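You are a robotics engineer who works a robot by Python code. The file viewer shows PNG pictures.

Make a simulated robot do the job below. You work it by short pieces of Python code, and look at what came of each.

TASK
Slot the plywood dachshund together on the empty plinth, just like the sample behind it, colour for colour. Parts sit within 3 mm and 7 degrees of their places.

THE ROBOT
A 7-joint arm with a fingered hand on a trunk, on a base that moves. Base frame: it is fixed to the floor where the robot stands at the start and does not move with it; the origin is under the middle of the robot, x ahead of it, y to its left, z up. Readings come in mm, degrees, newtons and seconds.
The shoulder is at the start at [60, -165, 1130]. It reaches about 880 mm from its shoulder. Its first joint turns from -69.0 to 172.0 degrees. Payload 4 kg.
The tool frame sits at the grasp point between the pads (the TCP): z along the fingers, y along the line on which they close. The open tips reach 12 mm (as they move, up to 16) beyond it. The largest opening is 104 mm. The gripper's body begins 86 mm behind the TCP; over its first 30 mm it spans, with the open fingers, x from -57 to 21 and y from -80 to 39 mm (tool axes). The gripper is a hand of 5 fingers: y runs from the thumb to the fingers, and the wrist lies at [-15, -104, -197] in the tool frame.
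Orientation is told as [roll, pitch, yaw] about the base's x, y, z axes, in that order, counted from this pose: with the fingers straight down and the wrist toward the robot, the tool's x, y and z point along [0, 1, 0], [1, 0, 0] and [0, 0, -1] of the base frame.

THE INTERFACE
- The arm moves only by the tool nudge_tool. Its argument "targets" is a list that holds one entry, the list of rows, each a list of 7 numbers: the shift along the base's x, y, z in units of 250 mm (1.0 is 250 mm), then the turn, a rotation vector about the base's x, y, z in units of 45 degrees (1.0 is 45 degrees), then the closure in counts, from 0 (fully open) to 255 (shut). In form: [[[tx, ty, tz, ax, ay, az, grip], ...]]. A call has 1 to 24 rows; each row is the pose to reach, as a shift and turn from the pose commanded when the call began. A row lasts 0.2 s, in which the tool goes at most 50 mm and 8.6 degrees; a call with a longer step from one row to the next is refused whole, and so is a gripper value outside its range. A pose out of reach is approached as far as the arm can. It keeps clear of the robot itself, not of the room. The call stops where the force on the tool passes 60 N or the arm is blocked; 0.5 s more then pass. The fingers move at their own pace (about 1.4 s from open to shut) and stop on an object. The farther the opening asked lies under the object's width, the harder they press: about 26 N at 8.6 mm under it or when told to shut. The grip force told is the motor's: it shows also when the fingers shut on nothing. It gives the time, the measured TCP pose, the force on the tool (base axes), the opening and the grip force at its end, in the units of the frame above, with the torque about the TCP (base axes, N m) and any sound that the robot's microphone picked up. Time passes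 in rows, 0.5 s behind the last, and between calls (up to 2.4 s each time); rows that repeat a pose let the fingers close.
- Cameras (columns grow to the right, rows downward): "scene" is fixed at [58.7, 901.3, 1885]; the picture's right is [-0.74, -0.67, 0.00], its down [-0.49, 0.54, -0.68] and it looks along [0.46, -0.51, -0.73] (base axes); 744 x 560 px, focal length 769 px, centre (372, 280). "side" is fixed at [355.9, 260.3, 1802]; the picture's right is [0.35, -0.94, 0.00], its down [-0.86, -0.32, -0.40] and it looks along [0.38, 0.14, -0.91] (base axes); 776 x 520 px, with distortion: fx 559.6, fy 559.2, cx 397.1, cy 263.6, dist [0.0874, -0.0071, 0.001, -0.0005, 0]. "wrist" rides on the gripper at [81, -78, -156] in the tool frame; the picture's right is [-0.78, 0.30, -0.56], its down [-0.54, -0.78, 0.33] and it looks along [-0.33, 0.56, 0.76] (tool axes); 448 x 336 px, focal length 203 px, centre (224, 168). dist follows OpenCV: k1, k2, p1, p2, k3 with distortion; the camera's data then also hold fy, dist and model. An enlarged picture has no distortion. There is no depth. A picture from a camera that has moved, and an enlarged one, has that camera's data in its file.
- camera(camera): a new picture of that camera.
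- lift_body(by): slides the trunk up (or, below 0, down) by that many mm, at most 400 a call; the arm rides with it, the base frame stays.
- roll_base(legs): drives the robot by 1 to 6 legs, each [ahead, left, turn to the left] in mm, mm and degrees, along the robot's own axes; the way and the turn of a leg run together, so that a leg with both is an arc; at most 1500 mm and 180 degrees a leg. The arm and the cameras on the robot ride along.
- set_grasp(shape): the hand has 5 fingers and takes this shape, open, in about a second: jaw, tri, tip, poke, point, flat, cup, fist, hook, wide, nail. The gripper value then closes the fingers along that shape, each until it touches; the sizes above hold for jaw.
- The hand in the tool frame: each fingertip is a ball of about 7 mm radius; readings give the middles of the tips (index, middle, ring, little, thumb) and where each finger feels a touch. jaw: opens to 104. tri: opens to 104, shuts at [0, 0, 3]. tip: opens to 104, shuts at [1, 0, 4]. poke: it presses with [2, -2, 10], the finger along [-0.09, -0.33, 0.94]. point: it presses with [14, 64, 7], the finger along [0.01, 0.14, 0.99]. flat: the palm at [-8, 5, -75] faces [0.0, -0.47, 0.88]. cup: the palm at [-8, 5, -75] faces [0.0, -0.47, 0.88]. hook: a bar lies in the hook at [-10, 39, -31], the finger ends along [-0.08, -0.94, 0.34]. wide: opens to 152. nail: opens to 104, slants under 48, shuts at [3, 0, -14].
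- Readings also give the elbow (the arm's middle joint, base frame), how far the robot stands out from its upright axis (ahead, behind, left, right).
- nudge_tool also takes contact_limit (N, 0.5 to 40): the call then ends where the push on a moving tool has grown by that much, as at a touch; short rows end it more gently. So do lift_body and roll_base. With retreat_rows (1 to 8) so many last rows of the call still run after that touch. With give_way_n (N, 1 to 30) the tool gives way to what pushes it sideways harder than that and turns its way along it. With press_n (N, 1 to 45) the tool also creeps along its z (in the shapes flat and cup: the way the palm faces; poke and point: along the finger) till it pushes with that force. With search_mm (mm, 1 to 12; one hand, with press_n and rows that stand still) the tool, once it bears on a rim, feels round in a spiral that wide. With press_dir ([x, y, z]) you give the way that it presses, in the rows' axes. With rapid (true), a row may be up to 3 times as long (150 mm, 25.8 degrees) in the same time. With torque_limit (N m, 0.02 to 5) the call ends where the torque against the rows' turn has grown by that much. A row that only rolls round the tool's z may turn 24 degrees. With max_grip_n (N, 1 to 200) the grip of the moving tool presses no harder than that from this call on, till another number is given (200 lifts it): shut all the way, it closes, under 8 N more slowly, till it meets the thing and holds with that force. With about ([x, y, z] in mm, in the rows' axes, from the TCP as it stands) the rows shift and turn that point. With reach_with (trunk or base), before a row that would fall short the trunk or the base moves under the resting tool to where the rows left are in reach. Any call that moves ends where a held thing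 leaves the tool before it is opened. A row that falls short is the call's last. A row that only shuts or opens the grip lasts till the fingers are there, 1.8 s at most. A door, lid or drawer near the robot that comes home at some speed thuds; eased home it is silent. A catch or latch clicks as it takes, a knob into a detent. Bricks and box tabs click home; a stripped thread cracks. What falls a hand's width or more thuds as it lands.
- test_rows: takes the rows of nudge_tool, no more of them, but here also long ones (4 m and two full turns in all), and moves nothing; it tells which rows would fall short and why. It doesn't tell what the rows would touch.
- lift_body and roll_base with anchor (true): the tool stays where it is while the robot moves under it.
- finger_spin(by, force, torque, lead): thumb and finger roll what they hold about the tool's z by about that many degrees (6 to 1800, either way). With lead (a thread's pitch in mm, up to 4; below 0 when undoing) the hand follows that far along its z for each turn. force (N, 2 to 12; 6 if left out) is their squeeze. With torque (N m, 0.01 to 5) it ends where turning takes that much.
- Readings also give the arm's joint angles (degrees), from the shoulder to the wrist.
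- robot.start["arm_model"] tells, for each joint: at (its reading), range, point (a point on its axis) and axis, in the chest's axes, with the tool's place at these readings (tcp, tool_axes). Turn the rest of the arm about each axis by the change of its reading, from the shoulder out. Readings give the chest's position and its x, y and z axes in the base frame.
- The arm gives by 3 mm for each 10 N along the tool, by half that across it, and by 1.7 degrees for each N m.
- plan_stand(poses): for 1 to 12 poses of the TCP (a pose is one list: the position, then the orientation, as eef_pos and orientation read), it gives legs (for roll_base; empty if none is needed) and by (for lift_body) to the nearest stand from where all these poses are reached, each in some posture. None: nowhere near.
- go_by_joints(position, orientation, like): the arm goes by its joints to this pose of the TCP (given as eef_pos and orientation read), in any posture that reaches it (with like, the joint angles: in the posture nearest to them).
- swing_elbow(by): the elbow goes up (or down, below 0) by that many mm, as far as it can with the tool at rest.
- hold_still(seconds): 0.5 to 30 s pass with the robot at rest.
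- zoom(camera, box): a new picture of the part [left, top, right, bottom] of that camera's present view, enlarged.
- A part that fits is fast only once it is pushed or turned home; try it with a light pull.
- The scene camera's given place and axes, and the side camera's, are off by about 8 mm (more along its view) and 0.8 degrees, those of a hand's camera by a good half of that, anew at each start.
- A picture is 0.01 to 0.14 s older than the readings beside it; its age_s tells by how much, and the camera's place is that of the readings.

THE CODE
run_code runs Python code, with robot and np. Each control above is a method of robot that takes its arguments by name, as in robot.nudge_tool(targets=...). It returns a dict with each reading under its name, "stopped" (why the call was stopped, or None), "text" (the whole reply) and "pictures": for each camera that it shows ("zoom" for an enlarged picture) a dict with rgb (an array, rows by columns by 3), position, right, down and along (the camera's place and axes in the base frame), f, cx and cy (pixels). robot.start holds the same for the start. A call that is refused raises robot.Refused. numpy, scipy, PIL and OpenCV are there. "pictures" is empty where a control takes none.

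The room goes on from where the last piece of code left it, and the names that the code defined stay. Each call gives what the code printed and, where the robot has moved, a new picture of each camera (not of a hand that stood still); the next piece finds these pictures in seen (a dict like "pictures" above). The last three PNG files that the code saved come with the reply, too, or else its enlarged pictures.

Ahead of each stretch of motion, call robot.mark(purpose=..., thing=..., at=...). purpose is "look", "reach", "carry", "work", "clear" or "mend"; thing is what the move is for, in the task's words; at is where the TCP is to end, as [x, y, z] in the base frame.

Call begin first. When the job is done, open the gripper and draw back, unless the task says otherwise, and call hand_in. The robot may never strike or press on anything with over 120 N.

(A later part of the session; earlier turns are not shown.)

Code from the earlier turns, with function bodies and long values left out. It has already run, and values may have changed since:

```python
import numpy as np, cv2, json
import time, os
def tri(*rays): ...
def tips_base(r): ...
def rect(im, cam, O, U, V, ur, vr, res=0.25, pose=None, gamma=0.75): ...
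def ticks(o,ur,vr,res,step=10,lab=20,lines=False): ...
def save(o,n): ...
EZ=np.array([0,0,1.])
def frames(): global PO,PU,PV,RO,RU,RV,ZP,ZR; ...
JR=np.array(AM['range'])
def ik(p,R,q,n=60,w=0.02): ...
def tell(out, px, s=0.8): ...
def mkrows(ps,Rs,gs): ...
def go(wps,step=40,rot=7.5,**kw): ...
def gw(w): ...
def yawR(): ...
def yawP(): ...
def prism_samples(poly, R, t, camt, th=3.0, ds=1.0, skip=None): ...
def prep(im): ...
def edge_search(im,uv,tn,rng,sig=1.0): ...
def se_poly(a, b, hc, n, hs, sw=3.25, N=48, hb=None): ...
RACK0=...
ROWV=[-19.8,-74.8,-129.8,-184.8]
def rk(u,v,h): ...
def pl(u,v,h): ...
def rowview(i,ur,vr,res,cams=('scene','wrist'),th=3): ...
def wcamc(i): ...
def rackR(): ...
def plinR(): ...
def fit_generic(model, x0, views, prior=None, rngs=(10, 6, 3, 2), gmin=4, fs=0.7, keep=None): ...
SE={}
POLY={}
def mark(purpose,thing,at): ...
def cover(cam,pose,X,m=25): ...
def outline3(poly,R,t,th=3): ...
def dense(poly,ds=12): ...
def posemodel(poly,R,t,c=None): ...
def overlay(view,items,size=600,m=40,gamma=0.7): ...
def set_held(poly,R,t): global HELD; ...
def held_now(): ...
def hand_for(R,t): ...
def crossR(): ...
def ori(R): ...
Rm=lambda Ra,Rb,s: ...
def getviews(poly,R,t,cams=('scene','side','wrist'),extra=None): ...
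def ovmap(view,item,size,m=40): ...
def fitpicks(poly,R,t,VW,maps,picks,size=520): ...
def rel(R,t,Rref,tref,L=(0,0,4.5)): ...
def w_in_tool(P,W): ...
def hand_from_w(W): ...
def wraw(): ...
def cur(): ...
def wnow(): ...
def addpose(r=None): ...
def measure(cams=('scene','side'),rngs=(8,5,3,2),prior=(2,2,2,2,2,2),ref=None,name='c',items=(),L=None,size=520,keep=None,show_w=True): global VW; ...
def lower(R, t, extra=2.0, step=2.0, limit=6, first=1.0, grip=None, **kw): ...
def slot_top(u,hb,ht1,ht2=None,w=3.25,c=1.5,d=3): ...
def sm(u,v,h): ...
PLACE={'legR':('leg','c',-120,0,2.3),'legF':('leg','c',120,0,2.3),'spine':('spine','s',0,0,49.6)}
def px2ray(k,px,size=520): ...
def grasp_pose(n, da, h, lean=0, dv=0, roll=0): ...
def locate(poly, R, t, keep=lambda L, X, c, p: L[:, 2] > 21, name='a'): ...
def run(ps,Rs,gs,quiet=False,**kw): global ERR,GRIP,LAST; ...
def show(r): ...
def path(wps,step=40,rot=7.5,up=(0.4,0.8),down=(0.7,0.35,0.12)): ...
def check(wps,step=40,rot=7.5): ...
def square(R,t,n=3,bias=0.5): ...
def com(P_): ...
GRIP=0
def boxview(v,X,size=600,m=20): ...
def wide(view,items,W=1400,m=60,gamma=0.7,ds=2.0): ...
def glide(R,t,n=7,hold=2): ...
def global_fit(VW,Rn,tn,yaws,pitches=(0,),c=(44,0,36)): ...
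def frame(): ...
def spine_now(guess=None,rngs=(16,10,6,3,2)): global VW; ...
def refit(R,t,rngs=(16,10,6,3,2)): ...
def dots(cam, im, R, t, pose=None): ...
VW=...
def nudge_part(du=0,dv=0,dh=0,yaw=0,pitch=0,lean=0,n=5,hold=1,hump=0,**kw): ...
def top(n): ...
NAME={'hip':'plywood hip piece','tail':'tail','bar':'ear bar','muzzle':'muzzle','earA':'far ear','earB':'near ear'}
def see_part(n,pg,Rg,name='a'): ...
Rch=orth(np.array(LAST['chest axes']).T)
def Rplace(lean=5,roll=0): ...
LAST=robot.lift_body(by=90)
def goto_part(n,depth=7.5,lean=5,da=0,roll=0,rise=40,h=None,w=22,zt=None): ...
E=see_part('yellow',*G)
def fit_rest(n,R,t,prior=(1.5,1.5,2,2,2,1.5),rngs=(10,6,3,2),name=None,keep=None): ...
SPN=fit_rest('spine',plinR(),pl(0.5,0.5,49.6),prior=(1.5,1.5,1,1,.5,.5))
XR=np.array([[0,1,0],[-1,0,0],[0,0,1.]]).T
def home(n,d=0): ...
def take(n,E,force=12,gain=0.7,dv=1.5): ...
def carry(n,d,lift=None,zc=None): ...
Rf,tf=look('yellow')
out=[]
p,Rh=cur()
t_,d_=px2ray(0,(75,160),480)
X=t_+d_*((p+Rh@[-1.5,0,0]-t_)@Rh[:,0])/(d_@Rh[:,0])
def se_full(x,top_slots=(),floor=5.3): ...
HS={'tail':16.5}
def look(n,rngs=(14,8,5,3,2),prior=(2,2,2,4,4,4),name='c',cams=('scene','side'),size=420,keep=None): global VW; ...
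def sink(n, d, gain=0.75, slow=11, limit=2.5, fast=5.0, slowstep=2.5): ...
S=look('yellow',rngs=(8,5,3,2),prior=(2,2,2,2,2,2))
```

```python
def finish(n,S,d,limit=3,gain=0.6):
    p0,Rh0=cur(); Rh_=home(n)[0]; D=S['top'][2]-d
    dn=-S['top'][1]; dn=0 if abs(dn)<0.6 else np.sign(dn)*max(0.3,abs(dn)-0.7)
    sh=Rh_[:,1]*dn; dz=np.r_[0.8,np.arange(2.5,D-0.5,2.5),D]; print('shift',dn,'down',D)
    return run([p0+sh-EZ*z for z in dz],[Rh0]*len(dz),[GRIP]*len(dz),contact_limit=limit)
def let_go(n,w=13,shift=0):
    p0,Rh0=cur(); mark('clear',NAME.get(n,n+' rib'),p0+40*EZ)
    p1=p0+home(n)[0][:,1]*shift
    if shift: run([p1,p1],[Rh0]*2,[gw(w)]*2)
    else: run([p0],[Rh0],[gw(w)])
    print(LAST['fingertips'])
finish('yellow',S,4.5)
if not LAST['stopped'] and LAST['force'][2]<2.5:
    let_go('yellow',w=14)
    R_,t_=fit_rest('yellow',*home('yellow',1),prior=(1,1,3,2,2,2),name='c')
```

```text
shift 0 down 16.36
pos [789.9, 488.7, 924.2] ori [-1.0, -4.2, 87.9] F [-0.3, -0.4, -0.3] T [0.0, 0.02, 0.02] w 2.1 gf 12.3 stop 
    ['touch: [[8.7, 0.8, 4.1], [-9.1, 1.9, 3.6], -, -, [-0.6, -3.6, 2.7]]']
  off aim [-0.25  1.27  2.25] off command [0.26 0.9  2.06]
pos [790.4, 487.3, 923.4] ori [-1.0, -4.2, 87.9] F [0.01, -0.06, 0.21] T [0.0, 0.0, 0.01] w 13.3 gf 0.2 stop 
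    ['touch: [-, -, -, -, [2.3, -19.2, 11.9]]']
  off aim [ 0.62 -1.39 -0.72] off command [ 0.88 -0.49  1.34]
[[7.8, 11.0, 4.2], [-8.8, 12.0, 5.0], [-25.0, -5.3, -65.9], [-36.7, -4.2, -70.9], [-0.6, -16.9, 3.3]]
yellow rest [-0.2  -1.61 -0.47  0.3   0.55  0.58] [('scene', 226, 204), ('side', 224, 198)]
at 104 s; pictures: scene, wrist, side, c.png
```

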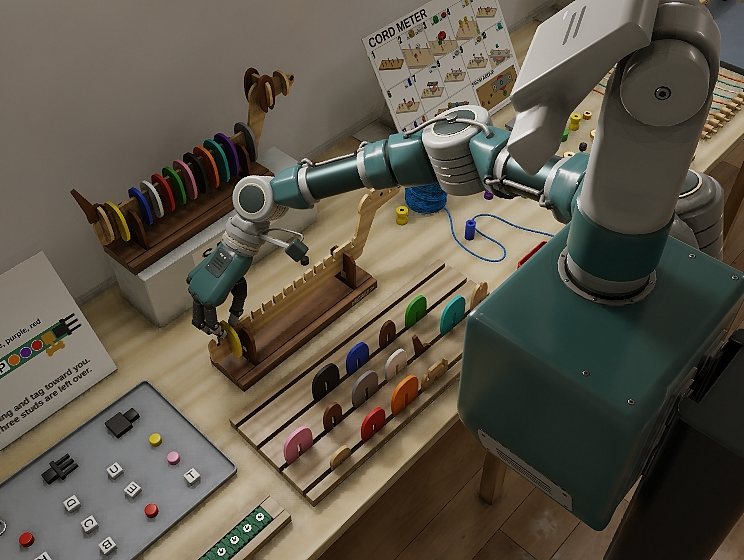

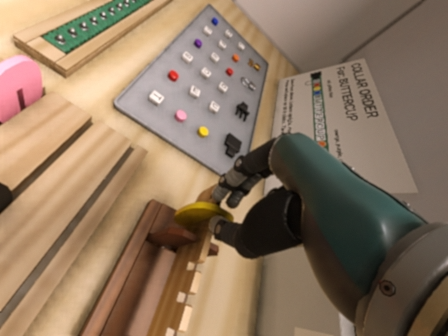

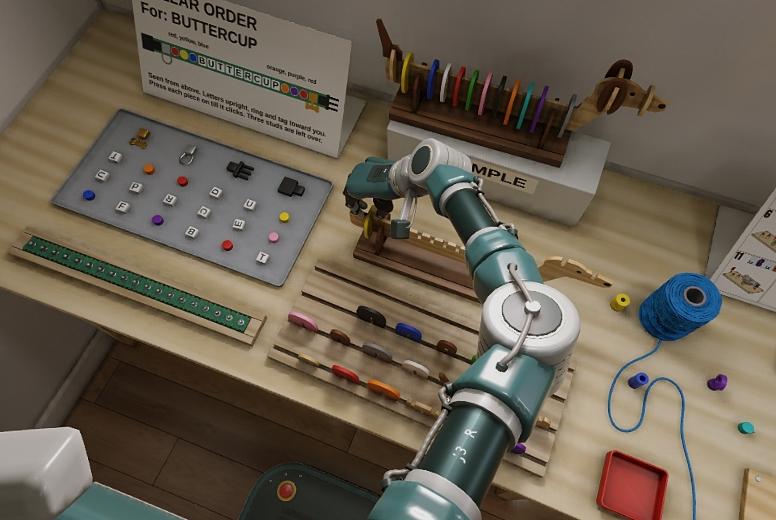

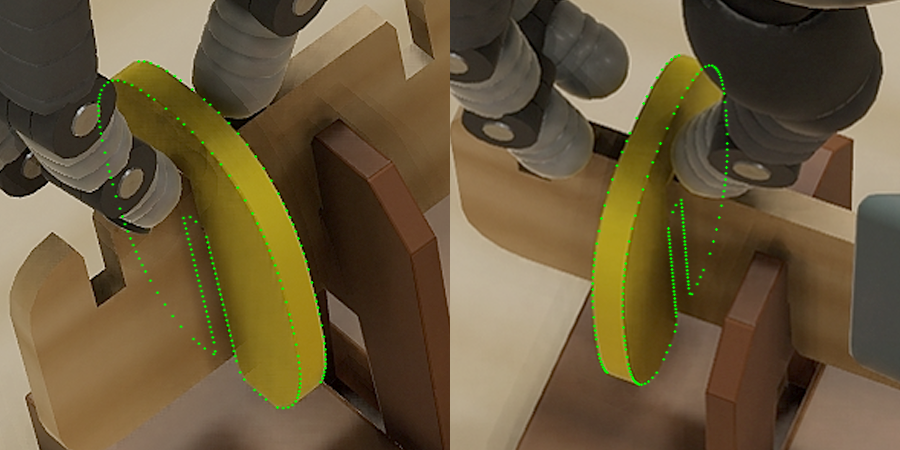

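```python
INRACK=[n for n in RACK0 if n not in('legR','legF','spine','yellow')]; PLACED=['yellow']
def obstacles(skip=()):
    o=[(n,POLY[n],rackR(),rk(RACK0[n][0],ROWV[RACK0[n][1]],0)) for n in INRACK]+[(n,POLY[n],*home(n)) for n in PLACED]
    o+=[('spine',POLY['spine'],*SPN)]+[('leg',POLY['leg'],crossR(),pl(u,0,2.3)) for u in(-120,120)]
    return [a for a in o if a[0] not in skip]
def pdist(X,poly,R,t):
    L=(X-t)@R; a=L[:,[0,2]]; P_=poly; D=np.roll(P_,-1,0)-P_
    fr=np.clip(((a[:,None]-P_)*D).sum(2)/np.maximum((D*D).sum(1),1e-9),0,1); d=np.linalg.norm(a[:,None]-P_-fr[...,None]*D,axis=2).min(1)
    y=a[:,1:2]; c=((P_[:,1]>y)!=((P_+D)[:,1]>y))&(a[:,0:1]<P_[:,0]+(y-P_[:,1])*D[:,0]/np.where(D[:,1]==0,1e-9,D[:,1]))
    d=np.where(c.sum(1)%2==1,0,d)
    return np.hypot(d,np.maximum(0,np.abs(L[:,1])-3))
SHAPE='tri'
def hand_spheres(w):
    d=max(0,(w-2)/2); S=[]
    def chain(pts,rs):
        for (a,ra),(b,rb) in zip(zip(pts,rs),zip(pts[1:],rs[1:])):
            for s in np.linspace(0,1,6): S.append(np.r_[np.array(a)*(1-s)+np.array(b)*s,ra*(1-s)+rb*s])
    xi=8.8 if SHAPE=='tri' else 1.5
    chain([(xi,6.3+d,4),(xi,12.4+.85*d,-8.7),(xi+1,20.8+.6*d,-32.4),(10,24,-72)],[7.3,8,8.5,10])
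    if SHAPE=='tri': chain([(-9,7+d,3),(-9,21.2+.85*d,-4.7),(-10,37.5+.6*d,-32),(-11,27,-80)],[7.3,8,8.5,10])
    else: chain([(-9,-8,-52),(-10,-2,-36),(-10,22,-36),(-11,27,-80)],[7.3,8,8.5,10])
    chain([(0,-9.5-d,4),(1,-20.8-.85*d,-15.5),(2,-32-.5*d,-48),(5,-33-.2*d,-75)],[8,8.5,13,18])
    chain([(-25,-6,-55),(-26,-2,-38),(-27,22,-40),(-28,25,-78)],[7.3,8,8.5,10]); chain([(-36,-6,-62),(-40,-4,-48),(-45,15,-48),(-45,20,-80)],[7,7.5,8,10])
    for x in (6,-18,-41): chain([(x,18,-78),(x,-10,-100),(x,-40,-115),(x,-62,-120)],[17]*4)
    chain([(-15,-70,-150),(-15,-104,-197)],[42,55]); S.append([88,-88,-170,32.])
    return np.array(S)
def clearance(ps,Rs,gs,held=None,skip=(),sub=3,start=0):
    p0,R0_=cur(); ps=np.vstack([p0,ps]); Rs=[R0_]+list(Rs); gs=np.r_[GRIP,gs]; obs=obstacles(skip); best={}
    HP=None if held is None else np.vstack(outline3(dense(HELD['poly'],4),HELD['R'],HELD['t']))
    for k in range(start,len(ps)-1):
        for s in np.arange(1,sub+1)/sub:
            p=ps[k]+(ps[k+1]-ps[k])*s; R=Rm(Rs[k],Rs[k+1],s); H=hand_spheres(104*(1-(gs[k]+(gs[k+1]-gs[k])*s)/255))
            sets=[('hand',p+H[:,:3]@R.T,H[:,3])]+([] if HP is None else [('part',p+HP@R.T,np.zeros(len(HP)))])
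            for n,poly,Ro_,to in obs:
                if n!='spine' and np.linalg.norm(to+Ro_@[0,0,45]-p)>170: continue
                for tag,X,r in sets:
                    d=(pdist(X,poly,Ro_,to)-r).min()
                    if d<best.get((tag,n),(1e9,))[0]: best[(tag,n)]=(round(float(d),1),k)
    out=sorted(best.items(),key=lambda a:a[1][0])[:4]; print('clearance',out); return out[0][1][0]
def reach_ok(ps,Rs,gs):
    t=robot.test_rows(targets=[mkrows(ps,Rs,gs)[:24]])['text']
    if 'every row is in reach' not in t: print(t.split('\n')[0]); raise RuntimeError('out of reach')
def goto_part(n,depth=7.5,lean=4,da=0,roll=0,rise=42,h=None,w=22,dry=False,via=None):
    pg,Rg=grasp_pose(n,da,top(n)-depth if h is None else h,lean=lean,roll=roll,dv=1.0)
    p0,Rh0=cur(); zt=p0[2]+rise; zh=rk(0,0,112)[2]
    wps=[(p0+rise*0.55*EZ,Rh0,None)]
    wps+=[(np.r_[(0.75*p0+0.25*pg)[:2],zt],Rm(Rh0,Rg,0.25),gw(w))] if via is None else via(p0,Rh0,pg,Rg)
    wps+=[(np.r_[(0.12*p0+0.88*pg)[:2],zh+18],Rm(Rh0,Rg,0.93),gw(w)),(np.r_[pg[:2],max(zh-12,pg[2]+20)],Rg,None),(pg+0.3*EZ,Rg,None)]
    ps,Rs,gs=path(wps,step=42,up=(0.25,0.6),down=(0.7,0.45,0.25,0.1)); reach_ok(ps,Rs,gs)
    c=clearance(ps,Rs,gs,start=2); print(len(ps),'rows')
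    assert c>2.5
    if dry: return
    mark('reach',NAME.get(n,n+' rib'),pg); run(ps,Rs,gs); return pg-1.0*RV,Rg
def carry(n,d,lift=92,side=40,dry=False):
    p0,Rh0=cur(); pt,Rt=hand_for(*home(n,d))
    z1=p0[2]+lift; zc=max(pt[2]+14,z1+6); pa=pt-side*PV+11*EZ
    f=lambda s,z: np.r_[(p0+(pa-p0)*s)[:2],z]
    wps=[(p0+22*EZ,Rh0,255),(f(0.04,z1-8),Rm(Rh0,Rt,0.06),None),(f(0.55,zc),Rm(Rh0,Rt,0.6),None),(pa,Rm(Rh0,Rt,0.98),None),(pt,Rt,None)]
    ps,Rs,gs=path(wps,step=40,up=(0.25,0.6),down=(0.7,0.45,0.25,0.1)); reach_ok(ps,Rs,gs)
    c=clearance(ps,Rs,gs,held=n,start=2); print(len(ps),'rows')
    assert c>3
    if dry: return
    mark('carry',NAME.get(n,n+' rib'),hand_for(*home(n,0))[0]); run(ps,Rs,gs); print(LAST['fingertips'])
def track_spine():
    global SPN
    SPN=fit_rest('spine',*SPN,prior=(1.5,.5,.5,.5,.2,.2),rngs=(8,5,3,2))
    print('spine now',[rel(*SPN,plinR(),pl(0,0,49.6),L=(u,0,60))[0] for u in(-120,120)])
def hover(n): return 116.5-5.3-PLACE[n][4]
G=goto_part('hip',h=58,lean=3)
E=see_part('hip',*G); track_spine()
R_,t_=fit_rest('yellow',*home('yellow'),prior=(1,1,3,2,2,2))
```

```text
clearance [(('hand', 'hip'), (7.0, 16)), (('hand', 'purple'), (13.5, 18)), (('hand', 'yellow'), (24.6, 2)), (('hand', 'teal'), (29.2, 18))]
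19 rows
pos [560.3, 100.9, 858.2] ori [0.4, -2.9, -2.5] F [-0.2, 0.5, 0.5] T [-0.01, 0.0, 0.01] w 21.7 gf 0.0 stop 
  off aim [ 0.37 -0.54 -0.56] off command [ 1.25 -1.02  0.78]
seen off [0.48 1.38 0.87] [('wrist', 192, 136)] hand off the grasp (u,v,h) [ 0.04  0.03 -1.13]
spine rest [ 0.05  0.03 -0.04 -0.    0.   -0.  ] [('scene', 1868, 1620), ('side', 1880, 1273)]
spine now [array([-0.26,  0.91, -0.5 ]), array([-0.27,  0.39,  0.34])]
yellow rest [-0.15  0.22  0.27  0.23  0.28  0.42] [('scene', 235, 216), ('side', 256, 249)]
at 108 s; pictures: scene, wrist, side, a.png
```

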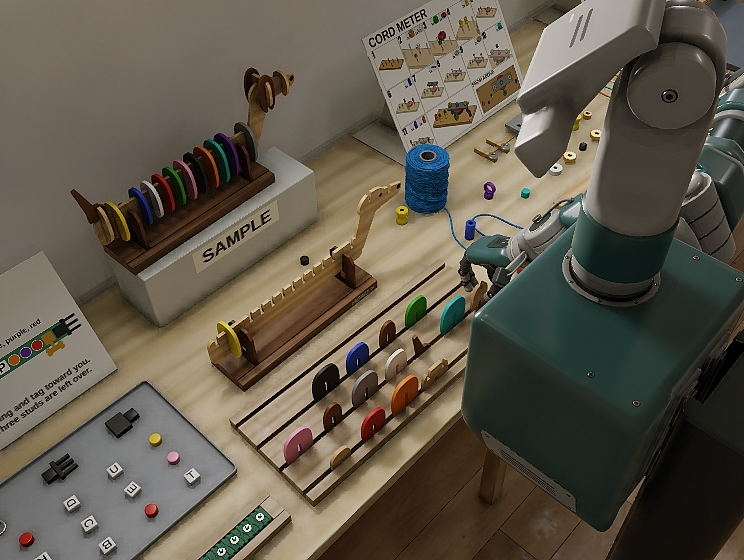

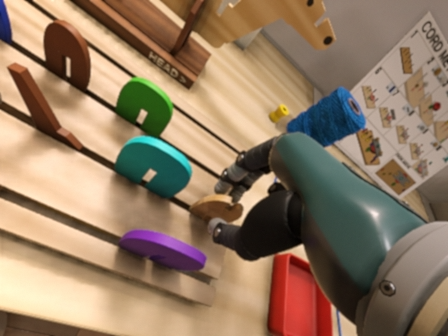

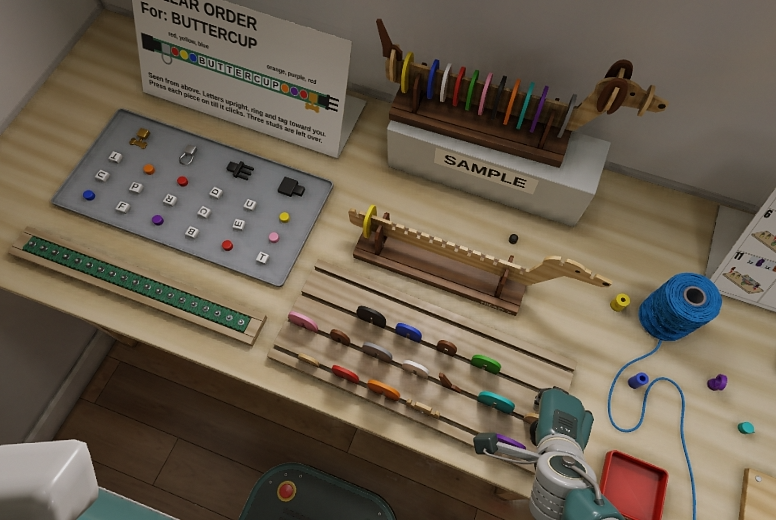

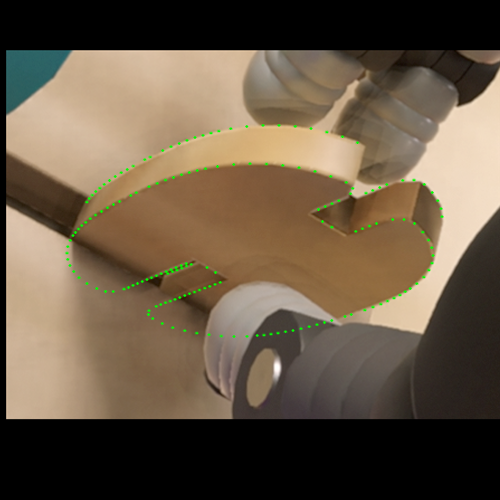

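```python
def take(n,E,force=12,gain=0.7,dv=1.2):
    e,Rf,tf=E; p0,Rh0=cur(); Rr=rackR(); d=-(Rr.T@e-[0,dv,0]); d=np.where(np.abs(d)<1.25,0,d)*gain; p1=p0+Rr@d
    if np.any(d): run([p1,p1],[Rh0,Rh0],[gw(15),255],max_grip_n=force)
    else: run([p0],[Rh0],[255],max_grip_n=force)
    set_held(POLY[n],Rf,tf); INRACK.remove(n)
    print(LAST['fingertips'],'grip point on part',HELD['R'].T@(np.array([0,0,3.])-HELD['t']))
    assert 1<LAST['width']<6 and LAST['grasp_force']>force*0.7
take('hip',E)
carry('hip',hover('hip'))
S=look('hip')
```

```text
pos [560.8, 101.2, 858.4] ori [0.4, -3.0, -2.5] F [0.36, 0.29, 0.32] T [0.02, -0.01, -0.04] w 0.0 gf 12.0 stop 
    ['touch: [[9.3, 0.1, 5.1], [-9.7, 0.5, 3.3], -, -, [0.1, -5.8, 3.3]]']
  off aim [0.56 0.23 0.17] off command [ 1.8  -0.8   0.95]
[[10.5, 4.9, 4.1], [-9.3, 5.5, 3.3], [-25.1, -6.9, -60.4], [-35.9, -8.9, -67.2], [-0.5, -10.8, 2.7]] grip point on part [-0.23  0.56 57.05]
Traceback (most recent call last):
  File "code77", line 9, in <module>
    take('hip',E)
    ~~~~^^^^^^^^^
  File "code77", line 8, in take
    assert 1<LAST['width']<6 and LAST['grasp_force']>force*0.7
           ^^^^^^^^^^^^^^^^^^^^^^^^^^^^^^^^^^^^^^^^^^^^^^^^^^^
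AssertionError
at 110 s; pictures: scene, wrist, side
```

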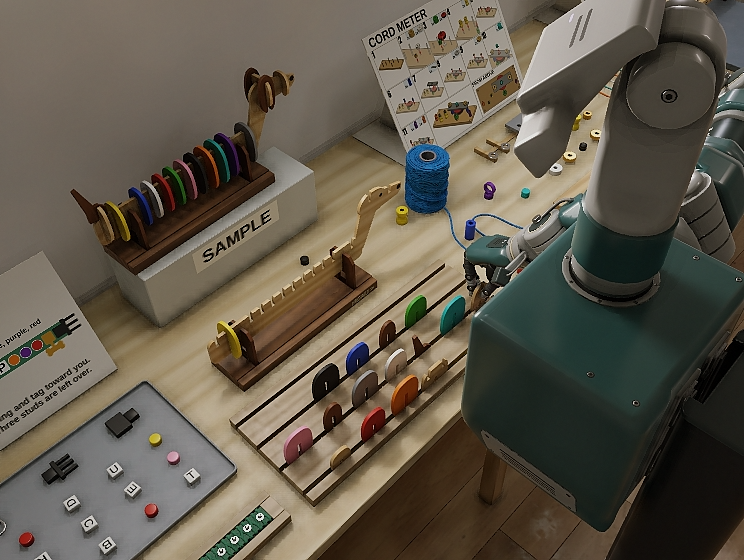

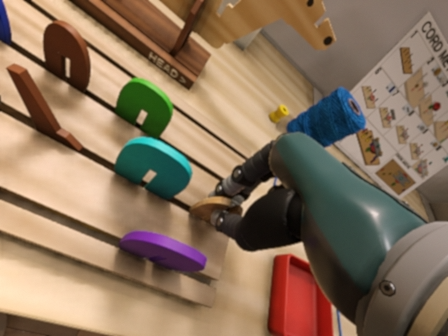

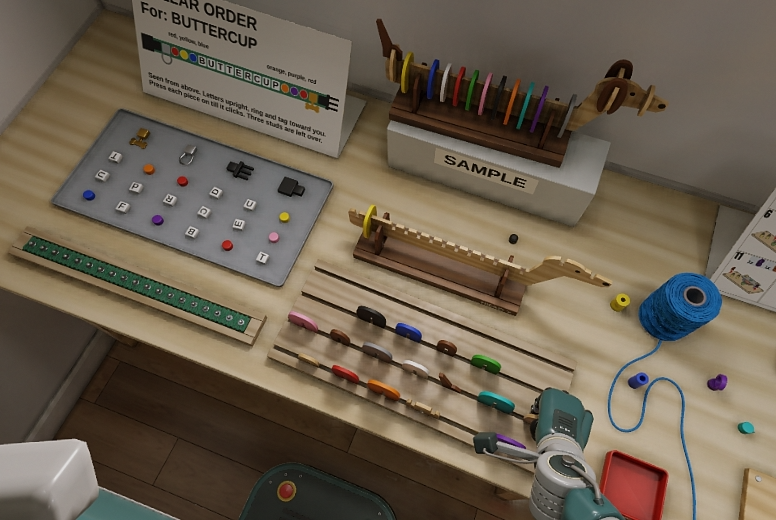

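```python
import re
def touches():
    l=[x for x in LAST['text'].split('\n') if x.startswith('touch')]
    return [] if not l else json.loads(re.sub(r'(?<=[\[ ])-(?=[,\]])','null',l[0][7:]))
def holding(k=(0,1,4)):
    T=touches(); return len(T)==5 and all(T[i] is not None for i in k) and 3.5<T[0][1]-T[4][1]<9
def take(n,E,force=12,gain=0.7,dv=1.2,k=(0,1,4)):
    e,Rf,tf=E; p0,Rh0=cur(); Rr=rackR(); d=-(Rr.T@e-[0,dv,0]); d=np.where(np.abs(d)<1.25,0,d)*gain; p1=p0+Rr@d
    if np.any(d): run([p1,p1],[Rh0,Rh0],[gw(15),255],max_grip_n=force)
    else: run([p0],[Rh0],[255],max_grip_n=force)
    set_held(POLY[n],Rf,tf); INRACK.remove(n)
    print(LAST['fingertips'],'grip point on part',HELD['R'].T@(np.array([0,0,3.])-HELD['t']))
    assert holding(k)
print(holding())
carry('hip',hover('hip'))
S=look('hip')
```

```text
True
clearance [(('part', 'spine'), (6.7, 18)), (('part', 'yellow'), (18.0, 18)), (('part', 'teal'), (19.1, 3)), (('hand', 'teal'), (36.0, 2))]
19 rows
pos [789.1, 511.8, 968.5] ori [-0.2, -2.8, 88.5] F [-1.1, -0.8, 0.8] T [-0.01, 0.02, 0.0] w 0.0 gf 12.0 stop 
    ['touch: [[8.8, -0.4, 3.7], [-10.1, 2.0, 2.4], -, -, [-0.4, -4.8, 3.6]]']
  off aim [-0.84  1.61 -1.34] off command [ 0.96  0.81 -0.39]
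[[9.6, 4.0, 3.8], [-9.1, 6.8, 4.5], [-24.7, -5.0, -66.2], [-36.8, -6.0, -69.4], [-0.3, -10.5, 3.1]]
fit [ 1.57 -0.6  -0.55  0.41  2.55 -2.51] [('scene', 152, 67), ('side', 163, 81)]
mouth [-1.56  1.39 50.67] rot [ 0.41  2.49 -2.99] slot top [-0.34  1.16 50.64]
at 114 s; pictures: scene, wrist, side, c.png
```

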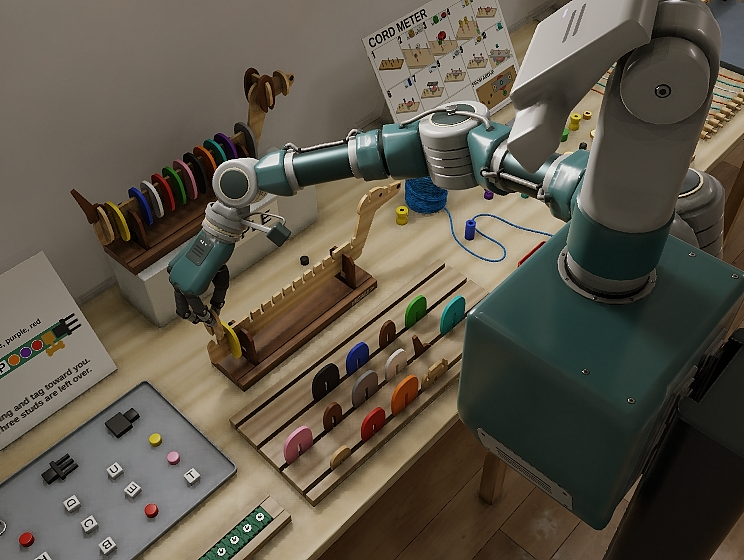

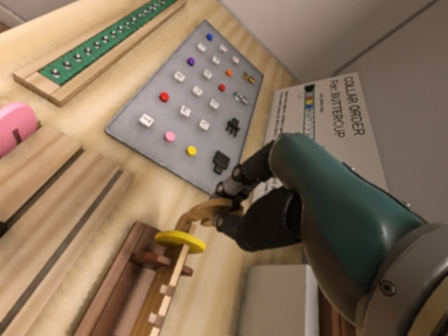

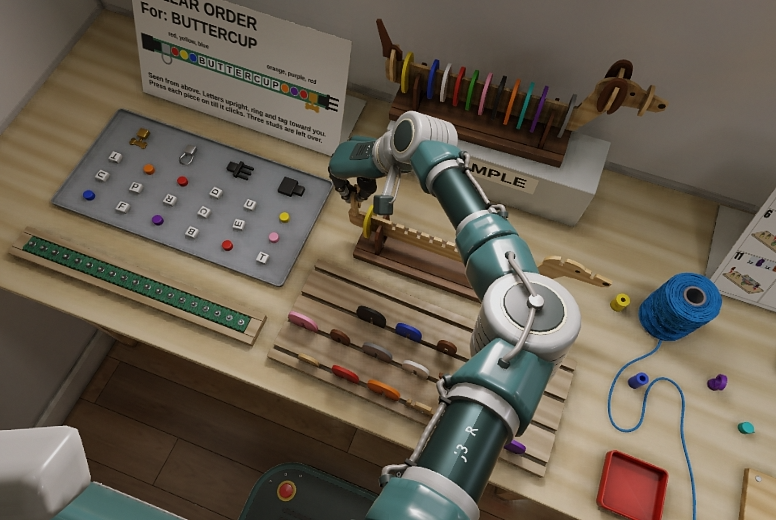

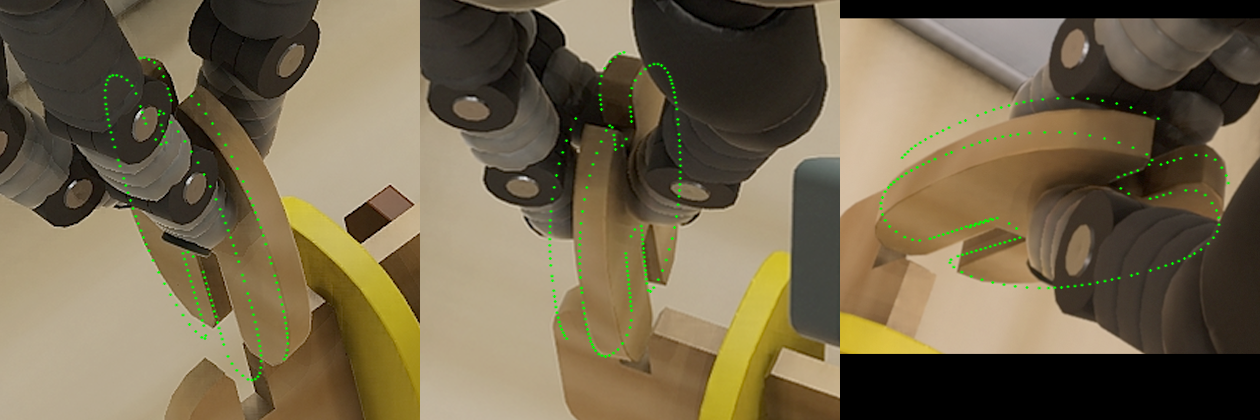

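```python
def multi_fit(poly,R,t,gp,views,starts,prior=(2,2,2,4,4,4),rngs=(8,5,3,2),keep=None):
    best=None
    for s in starts:
        _,R1,t1=posemodel(poly,R,t,c=gp)(np.array(s,float)); md=posemodel(poly,R1,t1,c=gp)
        try: x,info,sd=fit_generic(md,np.zeros(6),views,prior=np.array(prior),rngs=rngs,keep=keep,gmin=3)
        except Exception as ex: continue
        sc=sum(i[2] for i in info)
        if best is None or sc>best[0]: best=(sc,md(x)[1:],info,s)
    return best
STARTS=[(0,n,0,tl,0,yw) for n in(-2,0,2) for tl in(-3,0,3) for yw in(-6,0,6)]
def look(n,starts=STARTS,name='c',cams=('scene','side'),size=420,keep=None,fresh=True,prior=(2,2,2,4,4,4)):
    global VW
    R,t=held_now(); poly=POLY[n]
    if fresh: VW=getviews(poly,R,t,('scene','side','wrist') if name or 'wrist' in cams else cams)
    gp=HELD['R'].T@(np.array([0,0,3.])-HELD['t']); gp[1]=0
    sc,(Rf,tf),info,s=multi_fit(poly,R,t,gp,[v for v in VW if v[1] in cams],starts,prior=prior,keep=keep); print('fit',info,s)
    set_held(poly,Rf,tf)
    m,rot=rel(Rf,tf,*home(n),L=(0,0,5.3)); s=rel(Rf,tf,*home(n),L=(0,0,HS[n]))[0]
    print('mouth',m,'rot',rot,'slot top',s)
    if name: save(np.hstack([overlay(v,[(poly,Rf,tf)],size) for v in VW]),name)
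    return dict(R=Rf,t=tf,mouth=m,rot=rot,top=s,q=min(i[2]/max(i[1],1) for i in info),n=sc)
t0=time.time()
S=look('hip',fresh=False,starts=[(a,n,0,tl,rl,yw) for a in(0,) for rl in(-2.5,) for n in(-3,-1,1) for tl in(-3,0,3) for yw in(0,6,12)]); print(time.time()-t0)
```

```text
fit [('scene', 240, 199), ('side', 256, 219)] (0, -3, 0, 0, -2.5, 0)
mouth [-0.8 -1.9 51.2] rot [-0.98  0.8   7.43] slot top [-0.44 -1.39 51.2 ]
16.931516647338867
at 114 s; pictures: c.png
```

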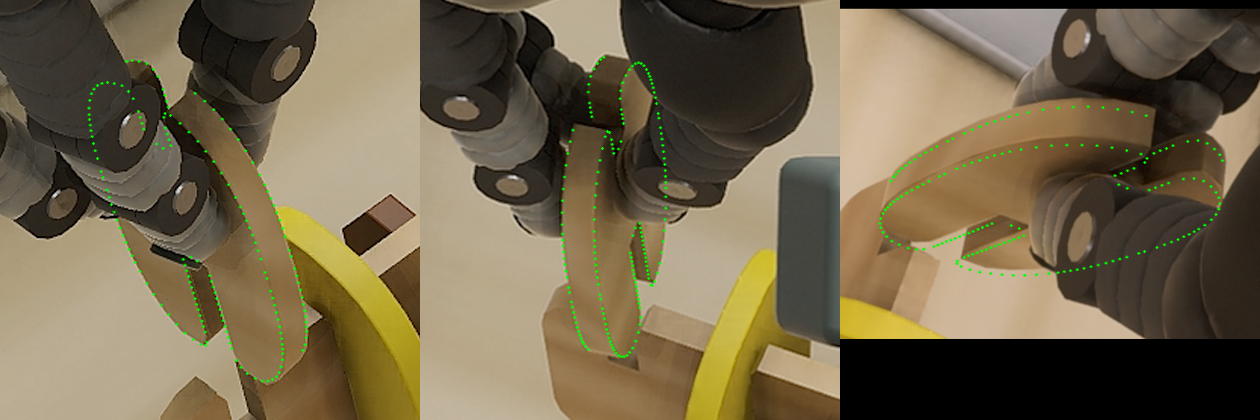

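```python
SM=[(0,n,0,0,0,yw) for n in(-1.5,0,1.5) for yw in(-3,0,3)]
sink('hip',22)
S=look('hip',starts=SM,prior=(2,2,2,2,2,2))
p0,Rh0=cur()
for d in (7,9):
    ps=[p0-EZ*(S['top'][2]-d)]*2
    clearance(np.array(ps),[Rh0]*2,[255,gw(10)],sub=1)
```

```text
shift [ 0.55  0.69 -0.  ]
pos [790.2, 511.4, 940.3] ori [-1.0, -4.0, 81.5] F [-0.5, 0.0, -0.2] T [0.0, -0.02, 0.02] w 0.0 gf 11.8 stop 
    ['touch: [[9.1, 0.6, 4.1], [-8.4, 2.3, 3.4], -, -, [1.5, -4.5, 3.1]]']
  off aim [-0.63 -1.53  0.67] off command [ 0.32 -0.72  0.28]
fit [('scene', 211, 176), ('side', 215, 185)] (0, 0, 0, 0, 0, -3)
mouth [-0.74  0.13 22.89] rot [ 0.61  0.03 -0.13] slot top [-0.73 -0.17 22.88]
clearance [(('hand', 'yellow'), (-1.7, 1)), (('hand', 'spine'), (2.3, 1)), (('hand', 'leg'), (31.9, 1))]
clearance [(('hand', 'yellow'), (-0.7, 1)), (('hand', 'spine'), (4.3, 1)), (('hand', 'leg'), (33.0, 1))]
at 117 s; pictures: scene, wrist, side, c.png
```

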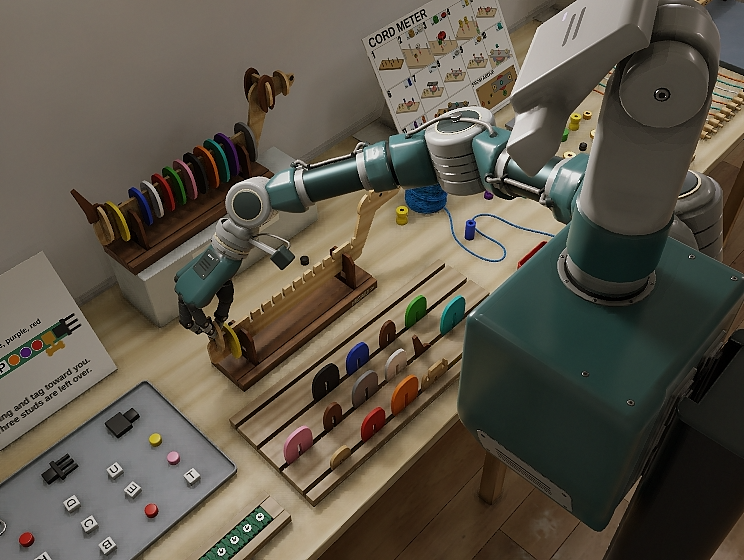

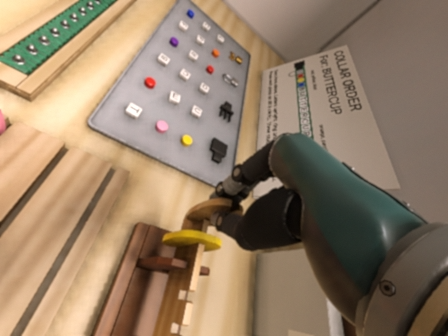

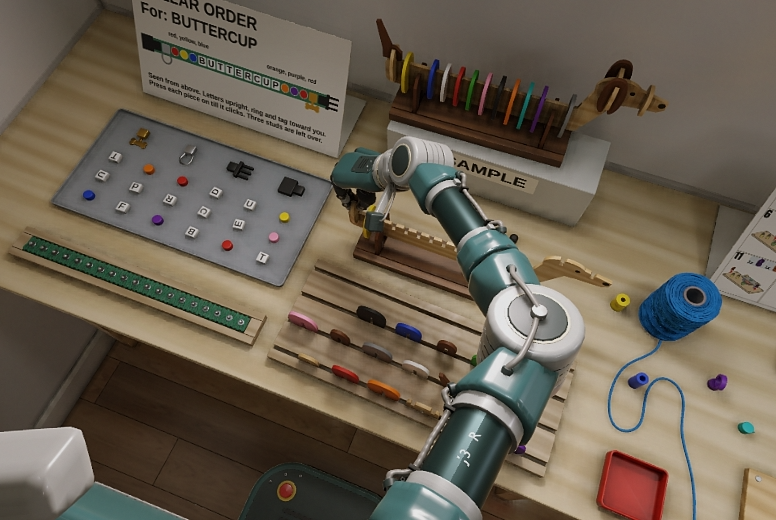

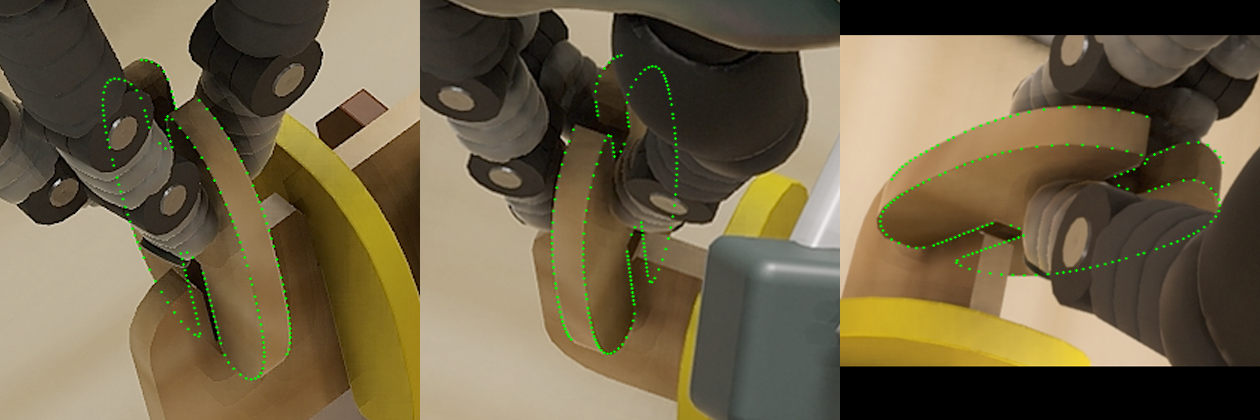

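```python
finish('hip',S,9)
assert not LAST['stopped'] and LAST['force'][2]<2.5
let_go('hip',w=10,shift=1.5); PLACED.append('hip')
R_,t_=fit_rest('hip',*home('hip',1),prior=(1,1,3,2,2,2),name='c')
```

```text
shift 0 down 13.879999999999999
pos [789.6, 511.7, 927.6] ori [-1.1, -4.0, 81.5] F [-0.7, -0.6, -0.1] T [-0.01, -0.02, 0.01] w 0.0 gf 12.6 stop 
    ['touch: [[9.2, -0.5, 3.3], [-9.2, 2.6, 2.4], -, -, [0.8, -4.7, 3.0]]']
  off aim [0.36 0.64 0.67] off command [ 0.68 -0.07  0.95]
pos [789.6, 513.4, 925.7] ori [-1.1, -4.0, 81.5] F [0.0, 0.0, -0.1] T [0.0, -0.01, 0.02] w 2.8 gf 0.1 stop 
  off aim [ 0.63 -0.34 -0.68] off command [ 1.32 -0.42  0.28]
[[9.3, 4.4, 4.6], [-8.2, 11.2, 3.7], [-24.7, -5.0, -66.2], [-36.8, -6.0, -69.4], [-0.6, -15.6, 3.5]]
hip rest [-0.35  0.51  5.89 -0.21  0.62  4.94] [('scene', 190, 149), ('side', 208, 184)]
at 119 s; pictures: scene, wrist, side, c.png
```

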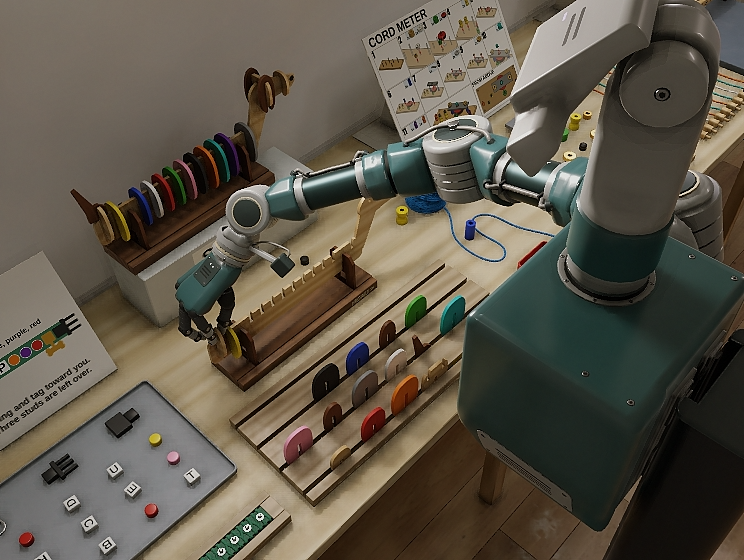

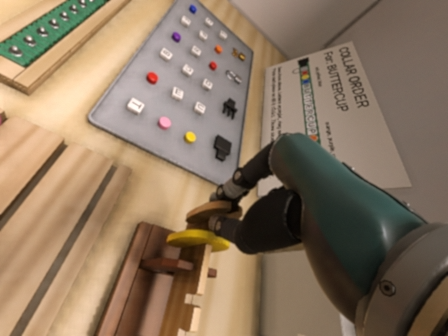

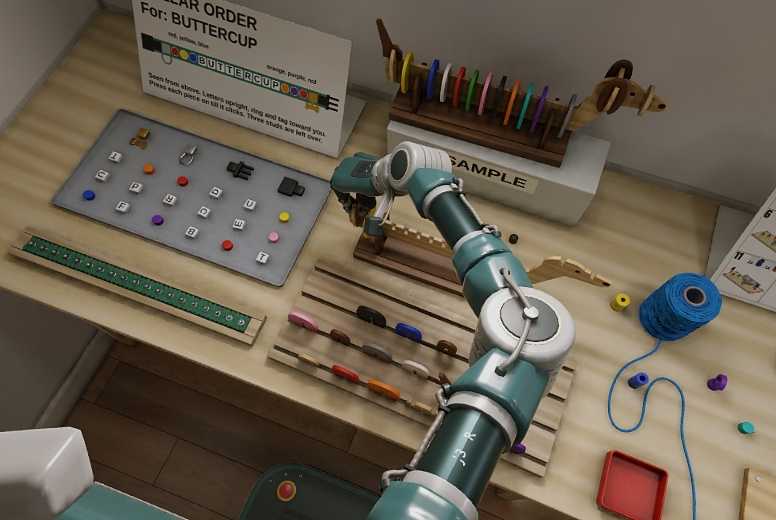

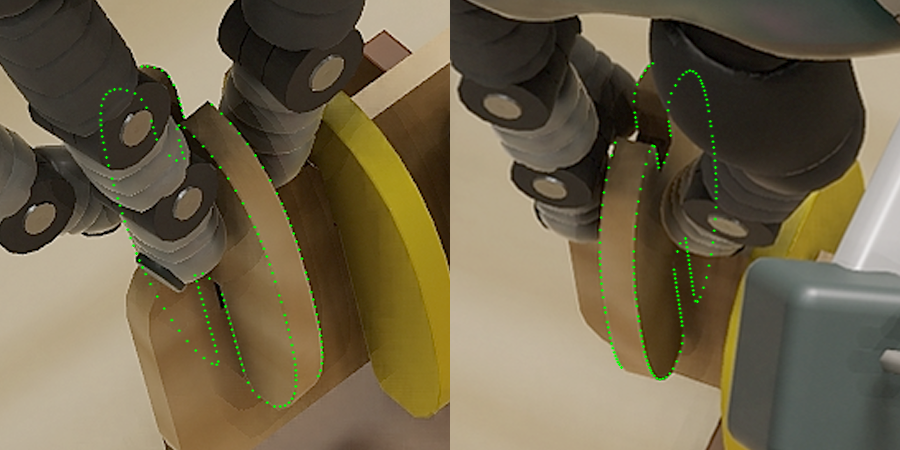

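```python
p0,Rh0=cur(); nn=home('hip')[0][:,1]
run([p0+nn*1.5+2*EZ,p0+nn*2+4*EZ],[Rh0]*2,[gw(14),gw(18)]); print(LAST['fingertips'])
def seated(n,name='c',hs=(0,3,6)):
    R,t=home(n); vs=getviews(POLY[n],R,t+3*EZ,('scene','side'))
    sc,(Rf,tf),info,s=multi_fit(POLY[n],R,t,(0,0,HS[n]),vs,[(0,0,h,0,0,yw) for h in hs for yw in(-3,0,3)],prior=(1,1,3,2,2,3))
    d,rot=rel(Rf,tf,R,t,L=(0,0,HS[n])); print(n,'seated off',d,rot,info)
    if name: save(np.hstack([overlay(v,[(POLY[n],Rf,tf)],420) for v in vs]),name)
    return d,rot
seated('hip')
```

```text
pos [790.4, 515.4, 930.5] ori [-1.1, -4.0, 81.6] F [0.8, -0.6, -0.2] T [0.02, 0.02, -0.01] w 18.3 gf 0.1 stop 
  off aim [-1.58  0.73  0.66] off command [-0.27  0.31  0.94]
[[8.6, 15.8, 4.1], [-9.5, 16.4, 4.3], [-25.0, -6.4, -55.9], [-36.4, -7.6, -61.7], [0.5, -16.8, 2.8]]
hip seated off [-0.39  0.5   0.53] [0.37 0.97 0.96] [('scene', 240, 192), ('side', 225, 205)]
at 120 s; pictures: scene, wrist, side, c.png
```

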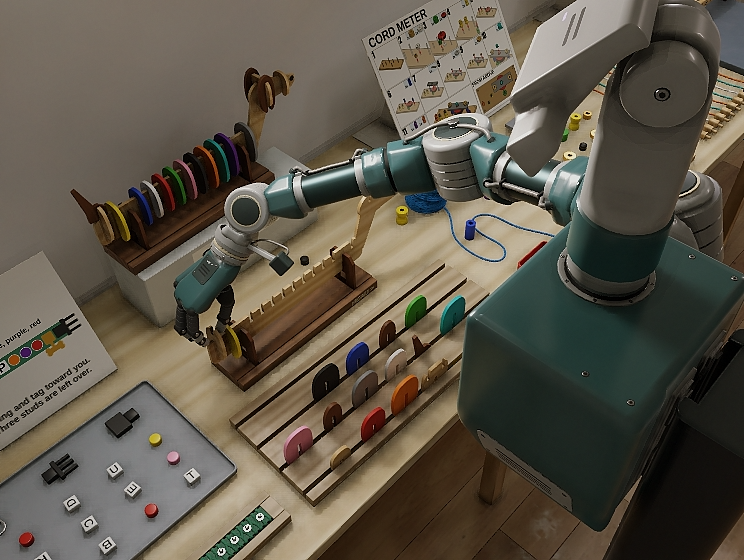

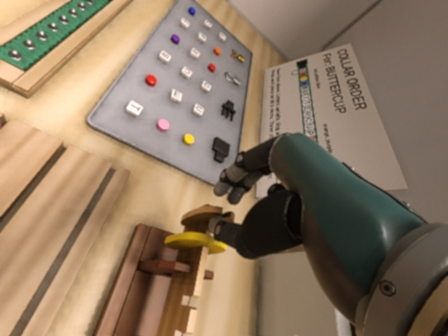

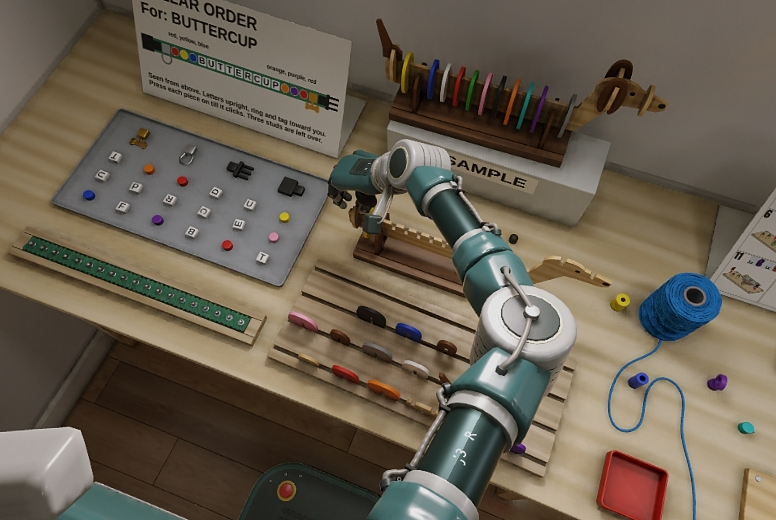

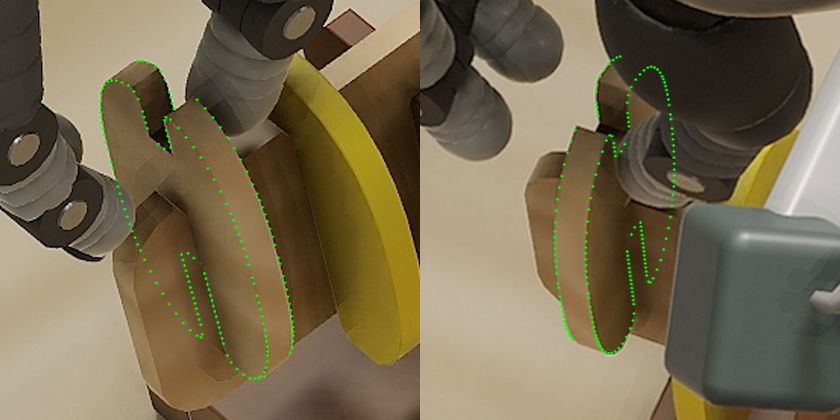

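```python
def virt_clear(n,da,h,roll,lean,d,w,shift=0,skip=()):
    pg,Rg=grasp_pose(n,da,h,lean=lean,roll=roll,dv=1.5); u0,row=RACK0[n]; R,t=rackR(),rk(u0,ROWV[row],0)
    HR,Ht=Rg.T@R,Rg.T@(t-pg); Rp,tp=home(n,d); Rh=Rp@HR.T; p=tp-Rh@Ht+Rp[:,1]*shift
    H=hand_spheres(w); X=p+H[:,:3]@Rh.T; out=[]
    for m,poly,Ro_,to in obstacles((n,)+tuple(skip)):
        dd=pdist(X,poly,Ro_,to)-H[:,3]; k=dd.argmin(); out.append((round(float(dd[k]),1),m,H[k,:3].round(0).tolist()))
    tips=(np.array([[8.8,0,4],[-9,0,3],[0,0,3.]])-Ht)@HR
    dep=[round(cv2.pointPolygonTest(POLY[n].astype(np.float32),(float(a[0]),float(a[2])),True),1) for a in tips]
    return sorted(out)[0],dep
for roll in (-25,-32,-40):
    for da,dh in ((-14,12),(-15.5,13.5),(-16.5,15)):
        print(roll,da,dh,[virt_clear('grey',da,top('grey')-dh,roll,3,d,w)[0] for d,w in((1,2),(1,16),(40,2))],virt_clear('grey',da,top('grey')-dh,roll,3,1,2)[1])
```

```text
-25 -14 12 [(0.8, 'spine', [-9.0, 7.0, 3.0]), (1.1, 'spine', [-9.0, 14.0, 3.0]), (9.0, 'spine', [0.0, -10.0, 4.0])] [2.7, 7.8, 7.0]
-25 -15.5 13.5 [(0.1, 'spine', [-9.0, 7.0, 3.0]), (0.4, 'spine', [-9.0, 14.0, 3.0]), (9.7, 'spine', [0.0, -10.0, 4.0])] [1.8, 8.9, 6.7]
-25 -16.5 15 [(-0.3, 'spine', [-9.0, 7.0, 3.0]), (-0.0, 'spine', [-9.0, 14.0, 3.0]), (10.1, 'spine', [0.0, -10.0, 4.0])] [1.3, 10.0, 6.6]
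-32 -14 12 [(1.8, 'spine', [-9.0, 7.0, 3.0]), (2.2, 'spine', [-9.0, 14.0, 3.0]), (8.9, 'spine', [0.0, -10.0, 4.0])] [3.6, 6.8, 7.0]
-32 -15.5 13.5 [(1.2, 'spine', [-9.0, 7.0, 3.0]), (1.5, 'spine', [-9.0, 14.0, 3.0]), (9.6, 'spine', [0.0, -10.0, 4.0])] [2.6, 7.8, 6.7]
-32 -16.5 15 [(0.7, 'spine', [-9.0, 7.0, 3.0]), (1.0, 'spine', [-9.0, 14.0, 3.0]), (10.0, 'spine', [0.0, -10.0, 4.0])] [2.1, 8.9, 6.6]
-40 -14 12 [(2.6, 'spine', [0.0, -10.0, 4.0]), (2.4, 'spine', [0.0, -16.0, 4.0]), (8.9, 'spine', [0.0, -10.0, 4.0])] [4.7, 5.6, 7.0]
-40 -15.5 13.5 [(2.5, 'spine', [-9.0, 7.0, 3.0]), (2.8, 'leg', [9.0, 13.0, 4.0]), (9.5, 'spine', [0.0, -10.0, 4.0])] [3.7, 6.6, 6.7]
-40 -16.5 15 [(2.0, 'spine', [-9.0, 7.0, 3.0]), (1.8, 'leg', [9.0, 13.0, 4.0]), (9.9, 'spine', [0.0, -10.0, 4.0])] [3.1, 7.6, 6.6]
at 120 s; pictures: none, as the robot has not moved
```

```python
GG=dict(da=-14,h=top('grey')-13.3,roll=-38,lean=3)
print([virt_clear('grey',GG['da'],GG['h'],GG['roll'],3,d,w) for d,w in((4,2),(4,18),(15,2),(70,2))])
pg,Rg=grasp_pose('grey',GG['da'],GG['h'],lean=3,roll=-38,dv=1.5); R,t=rackR(),rk(-72,ROWV[2],0)
ch=np.array(LAST['chest position']); qn=np.array(LAST['joint angles'])
HR,Ht=Rg.T@R,Rg.T@(t-pg)
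ps=[(pg,Rg),(pg+95*EZ,Rg)]
for d in (75,4):
    Rp,tp=home('grey',d); Rh=Rp@HR.T; ps.append((tp-Rh@Ht,Rh))
for p,Rr in ps:
    qn,e=ik(Rch.T@(p-ch),Rch.T@Rr,qn); print(qn.round(),round(e,1),np.min(np.minimum(qn-JR[:,0],JR[:,1]-qn)).round())
goto_part('grey',dry=True,**GG)
```

```text
[((2.8, 'spine', [0.0, -10.0, 4.0]), [4.8, 7.2, 7.9]), ((2.4, 'spine', [0.0, -18.0, 4.0]), [4.8, 7.2, 7.9]), ((4.1, 'spine', [0.0, -10.0, 4.0]), [4.8, 7.2, 7.9]), ((12.2, 'spine', [0.0, -10.0, 4.0]), [4.8, 7.2, 7.9])]
[  43.   15.  -96.  100.   -1. -115.   74.] 6.3 0.0
[  82.    6. -123.  113.   46. -112.  106.] 0.0 3.0
[ 68.  64. -92.  89. -49.  25.  66.] 0.0 55.0
[ 52.  59. -81.  80. -47.  26.  56.] 0.0 64.0
clearance [(('hand', 'grey'), (7.3, 16)), (('hand', 'black'), (12.1, 17)), (('hand', 'red'), (15.2, 17)), (('hand', 'hip'), (21.7, 2))]
18 rows
at 120 s; pictures: scene, wrist, side
```

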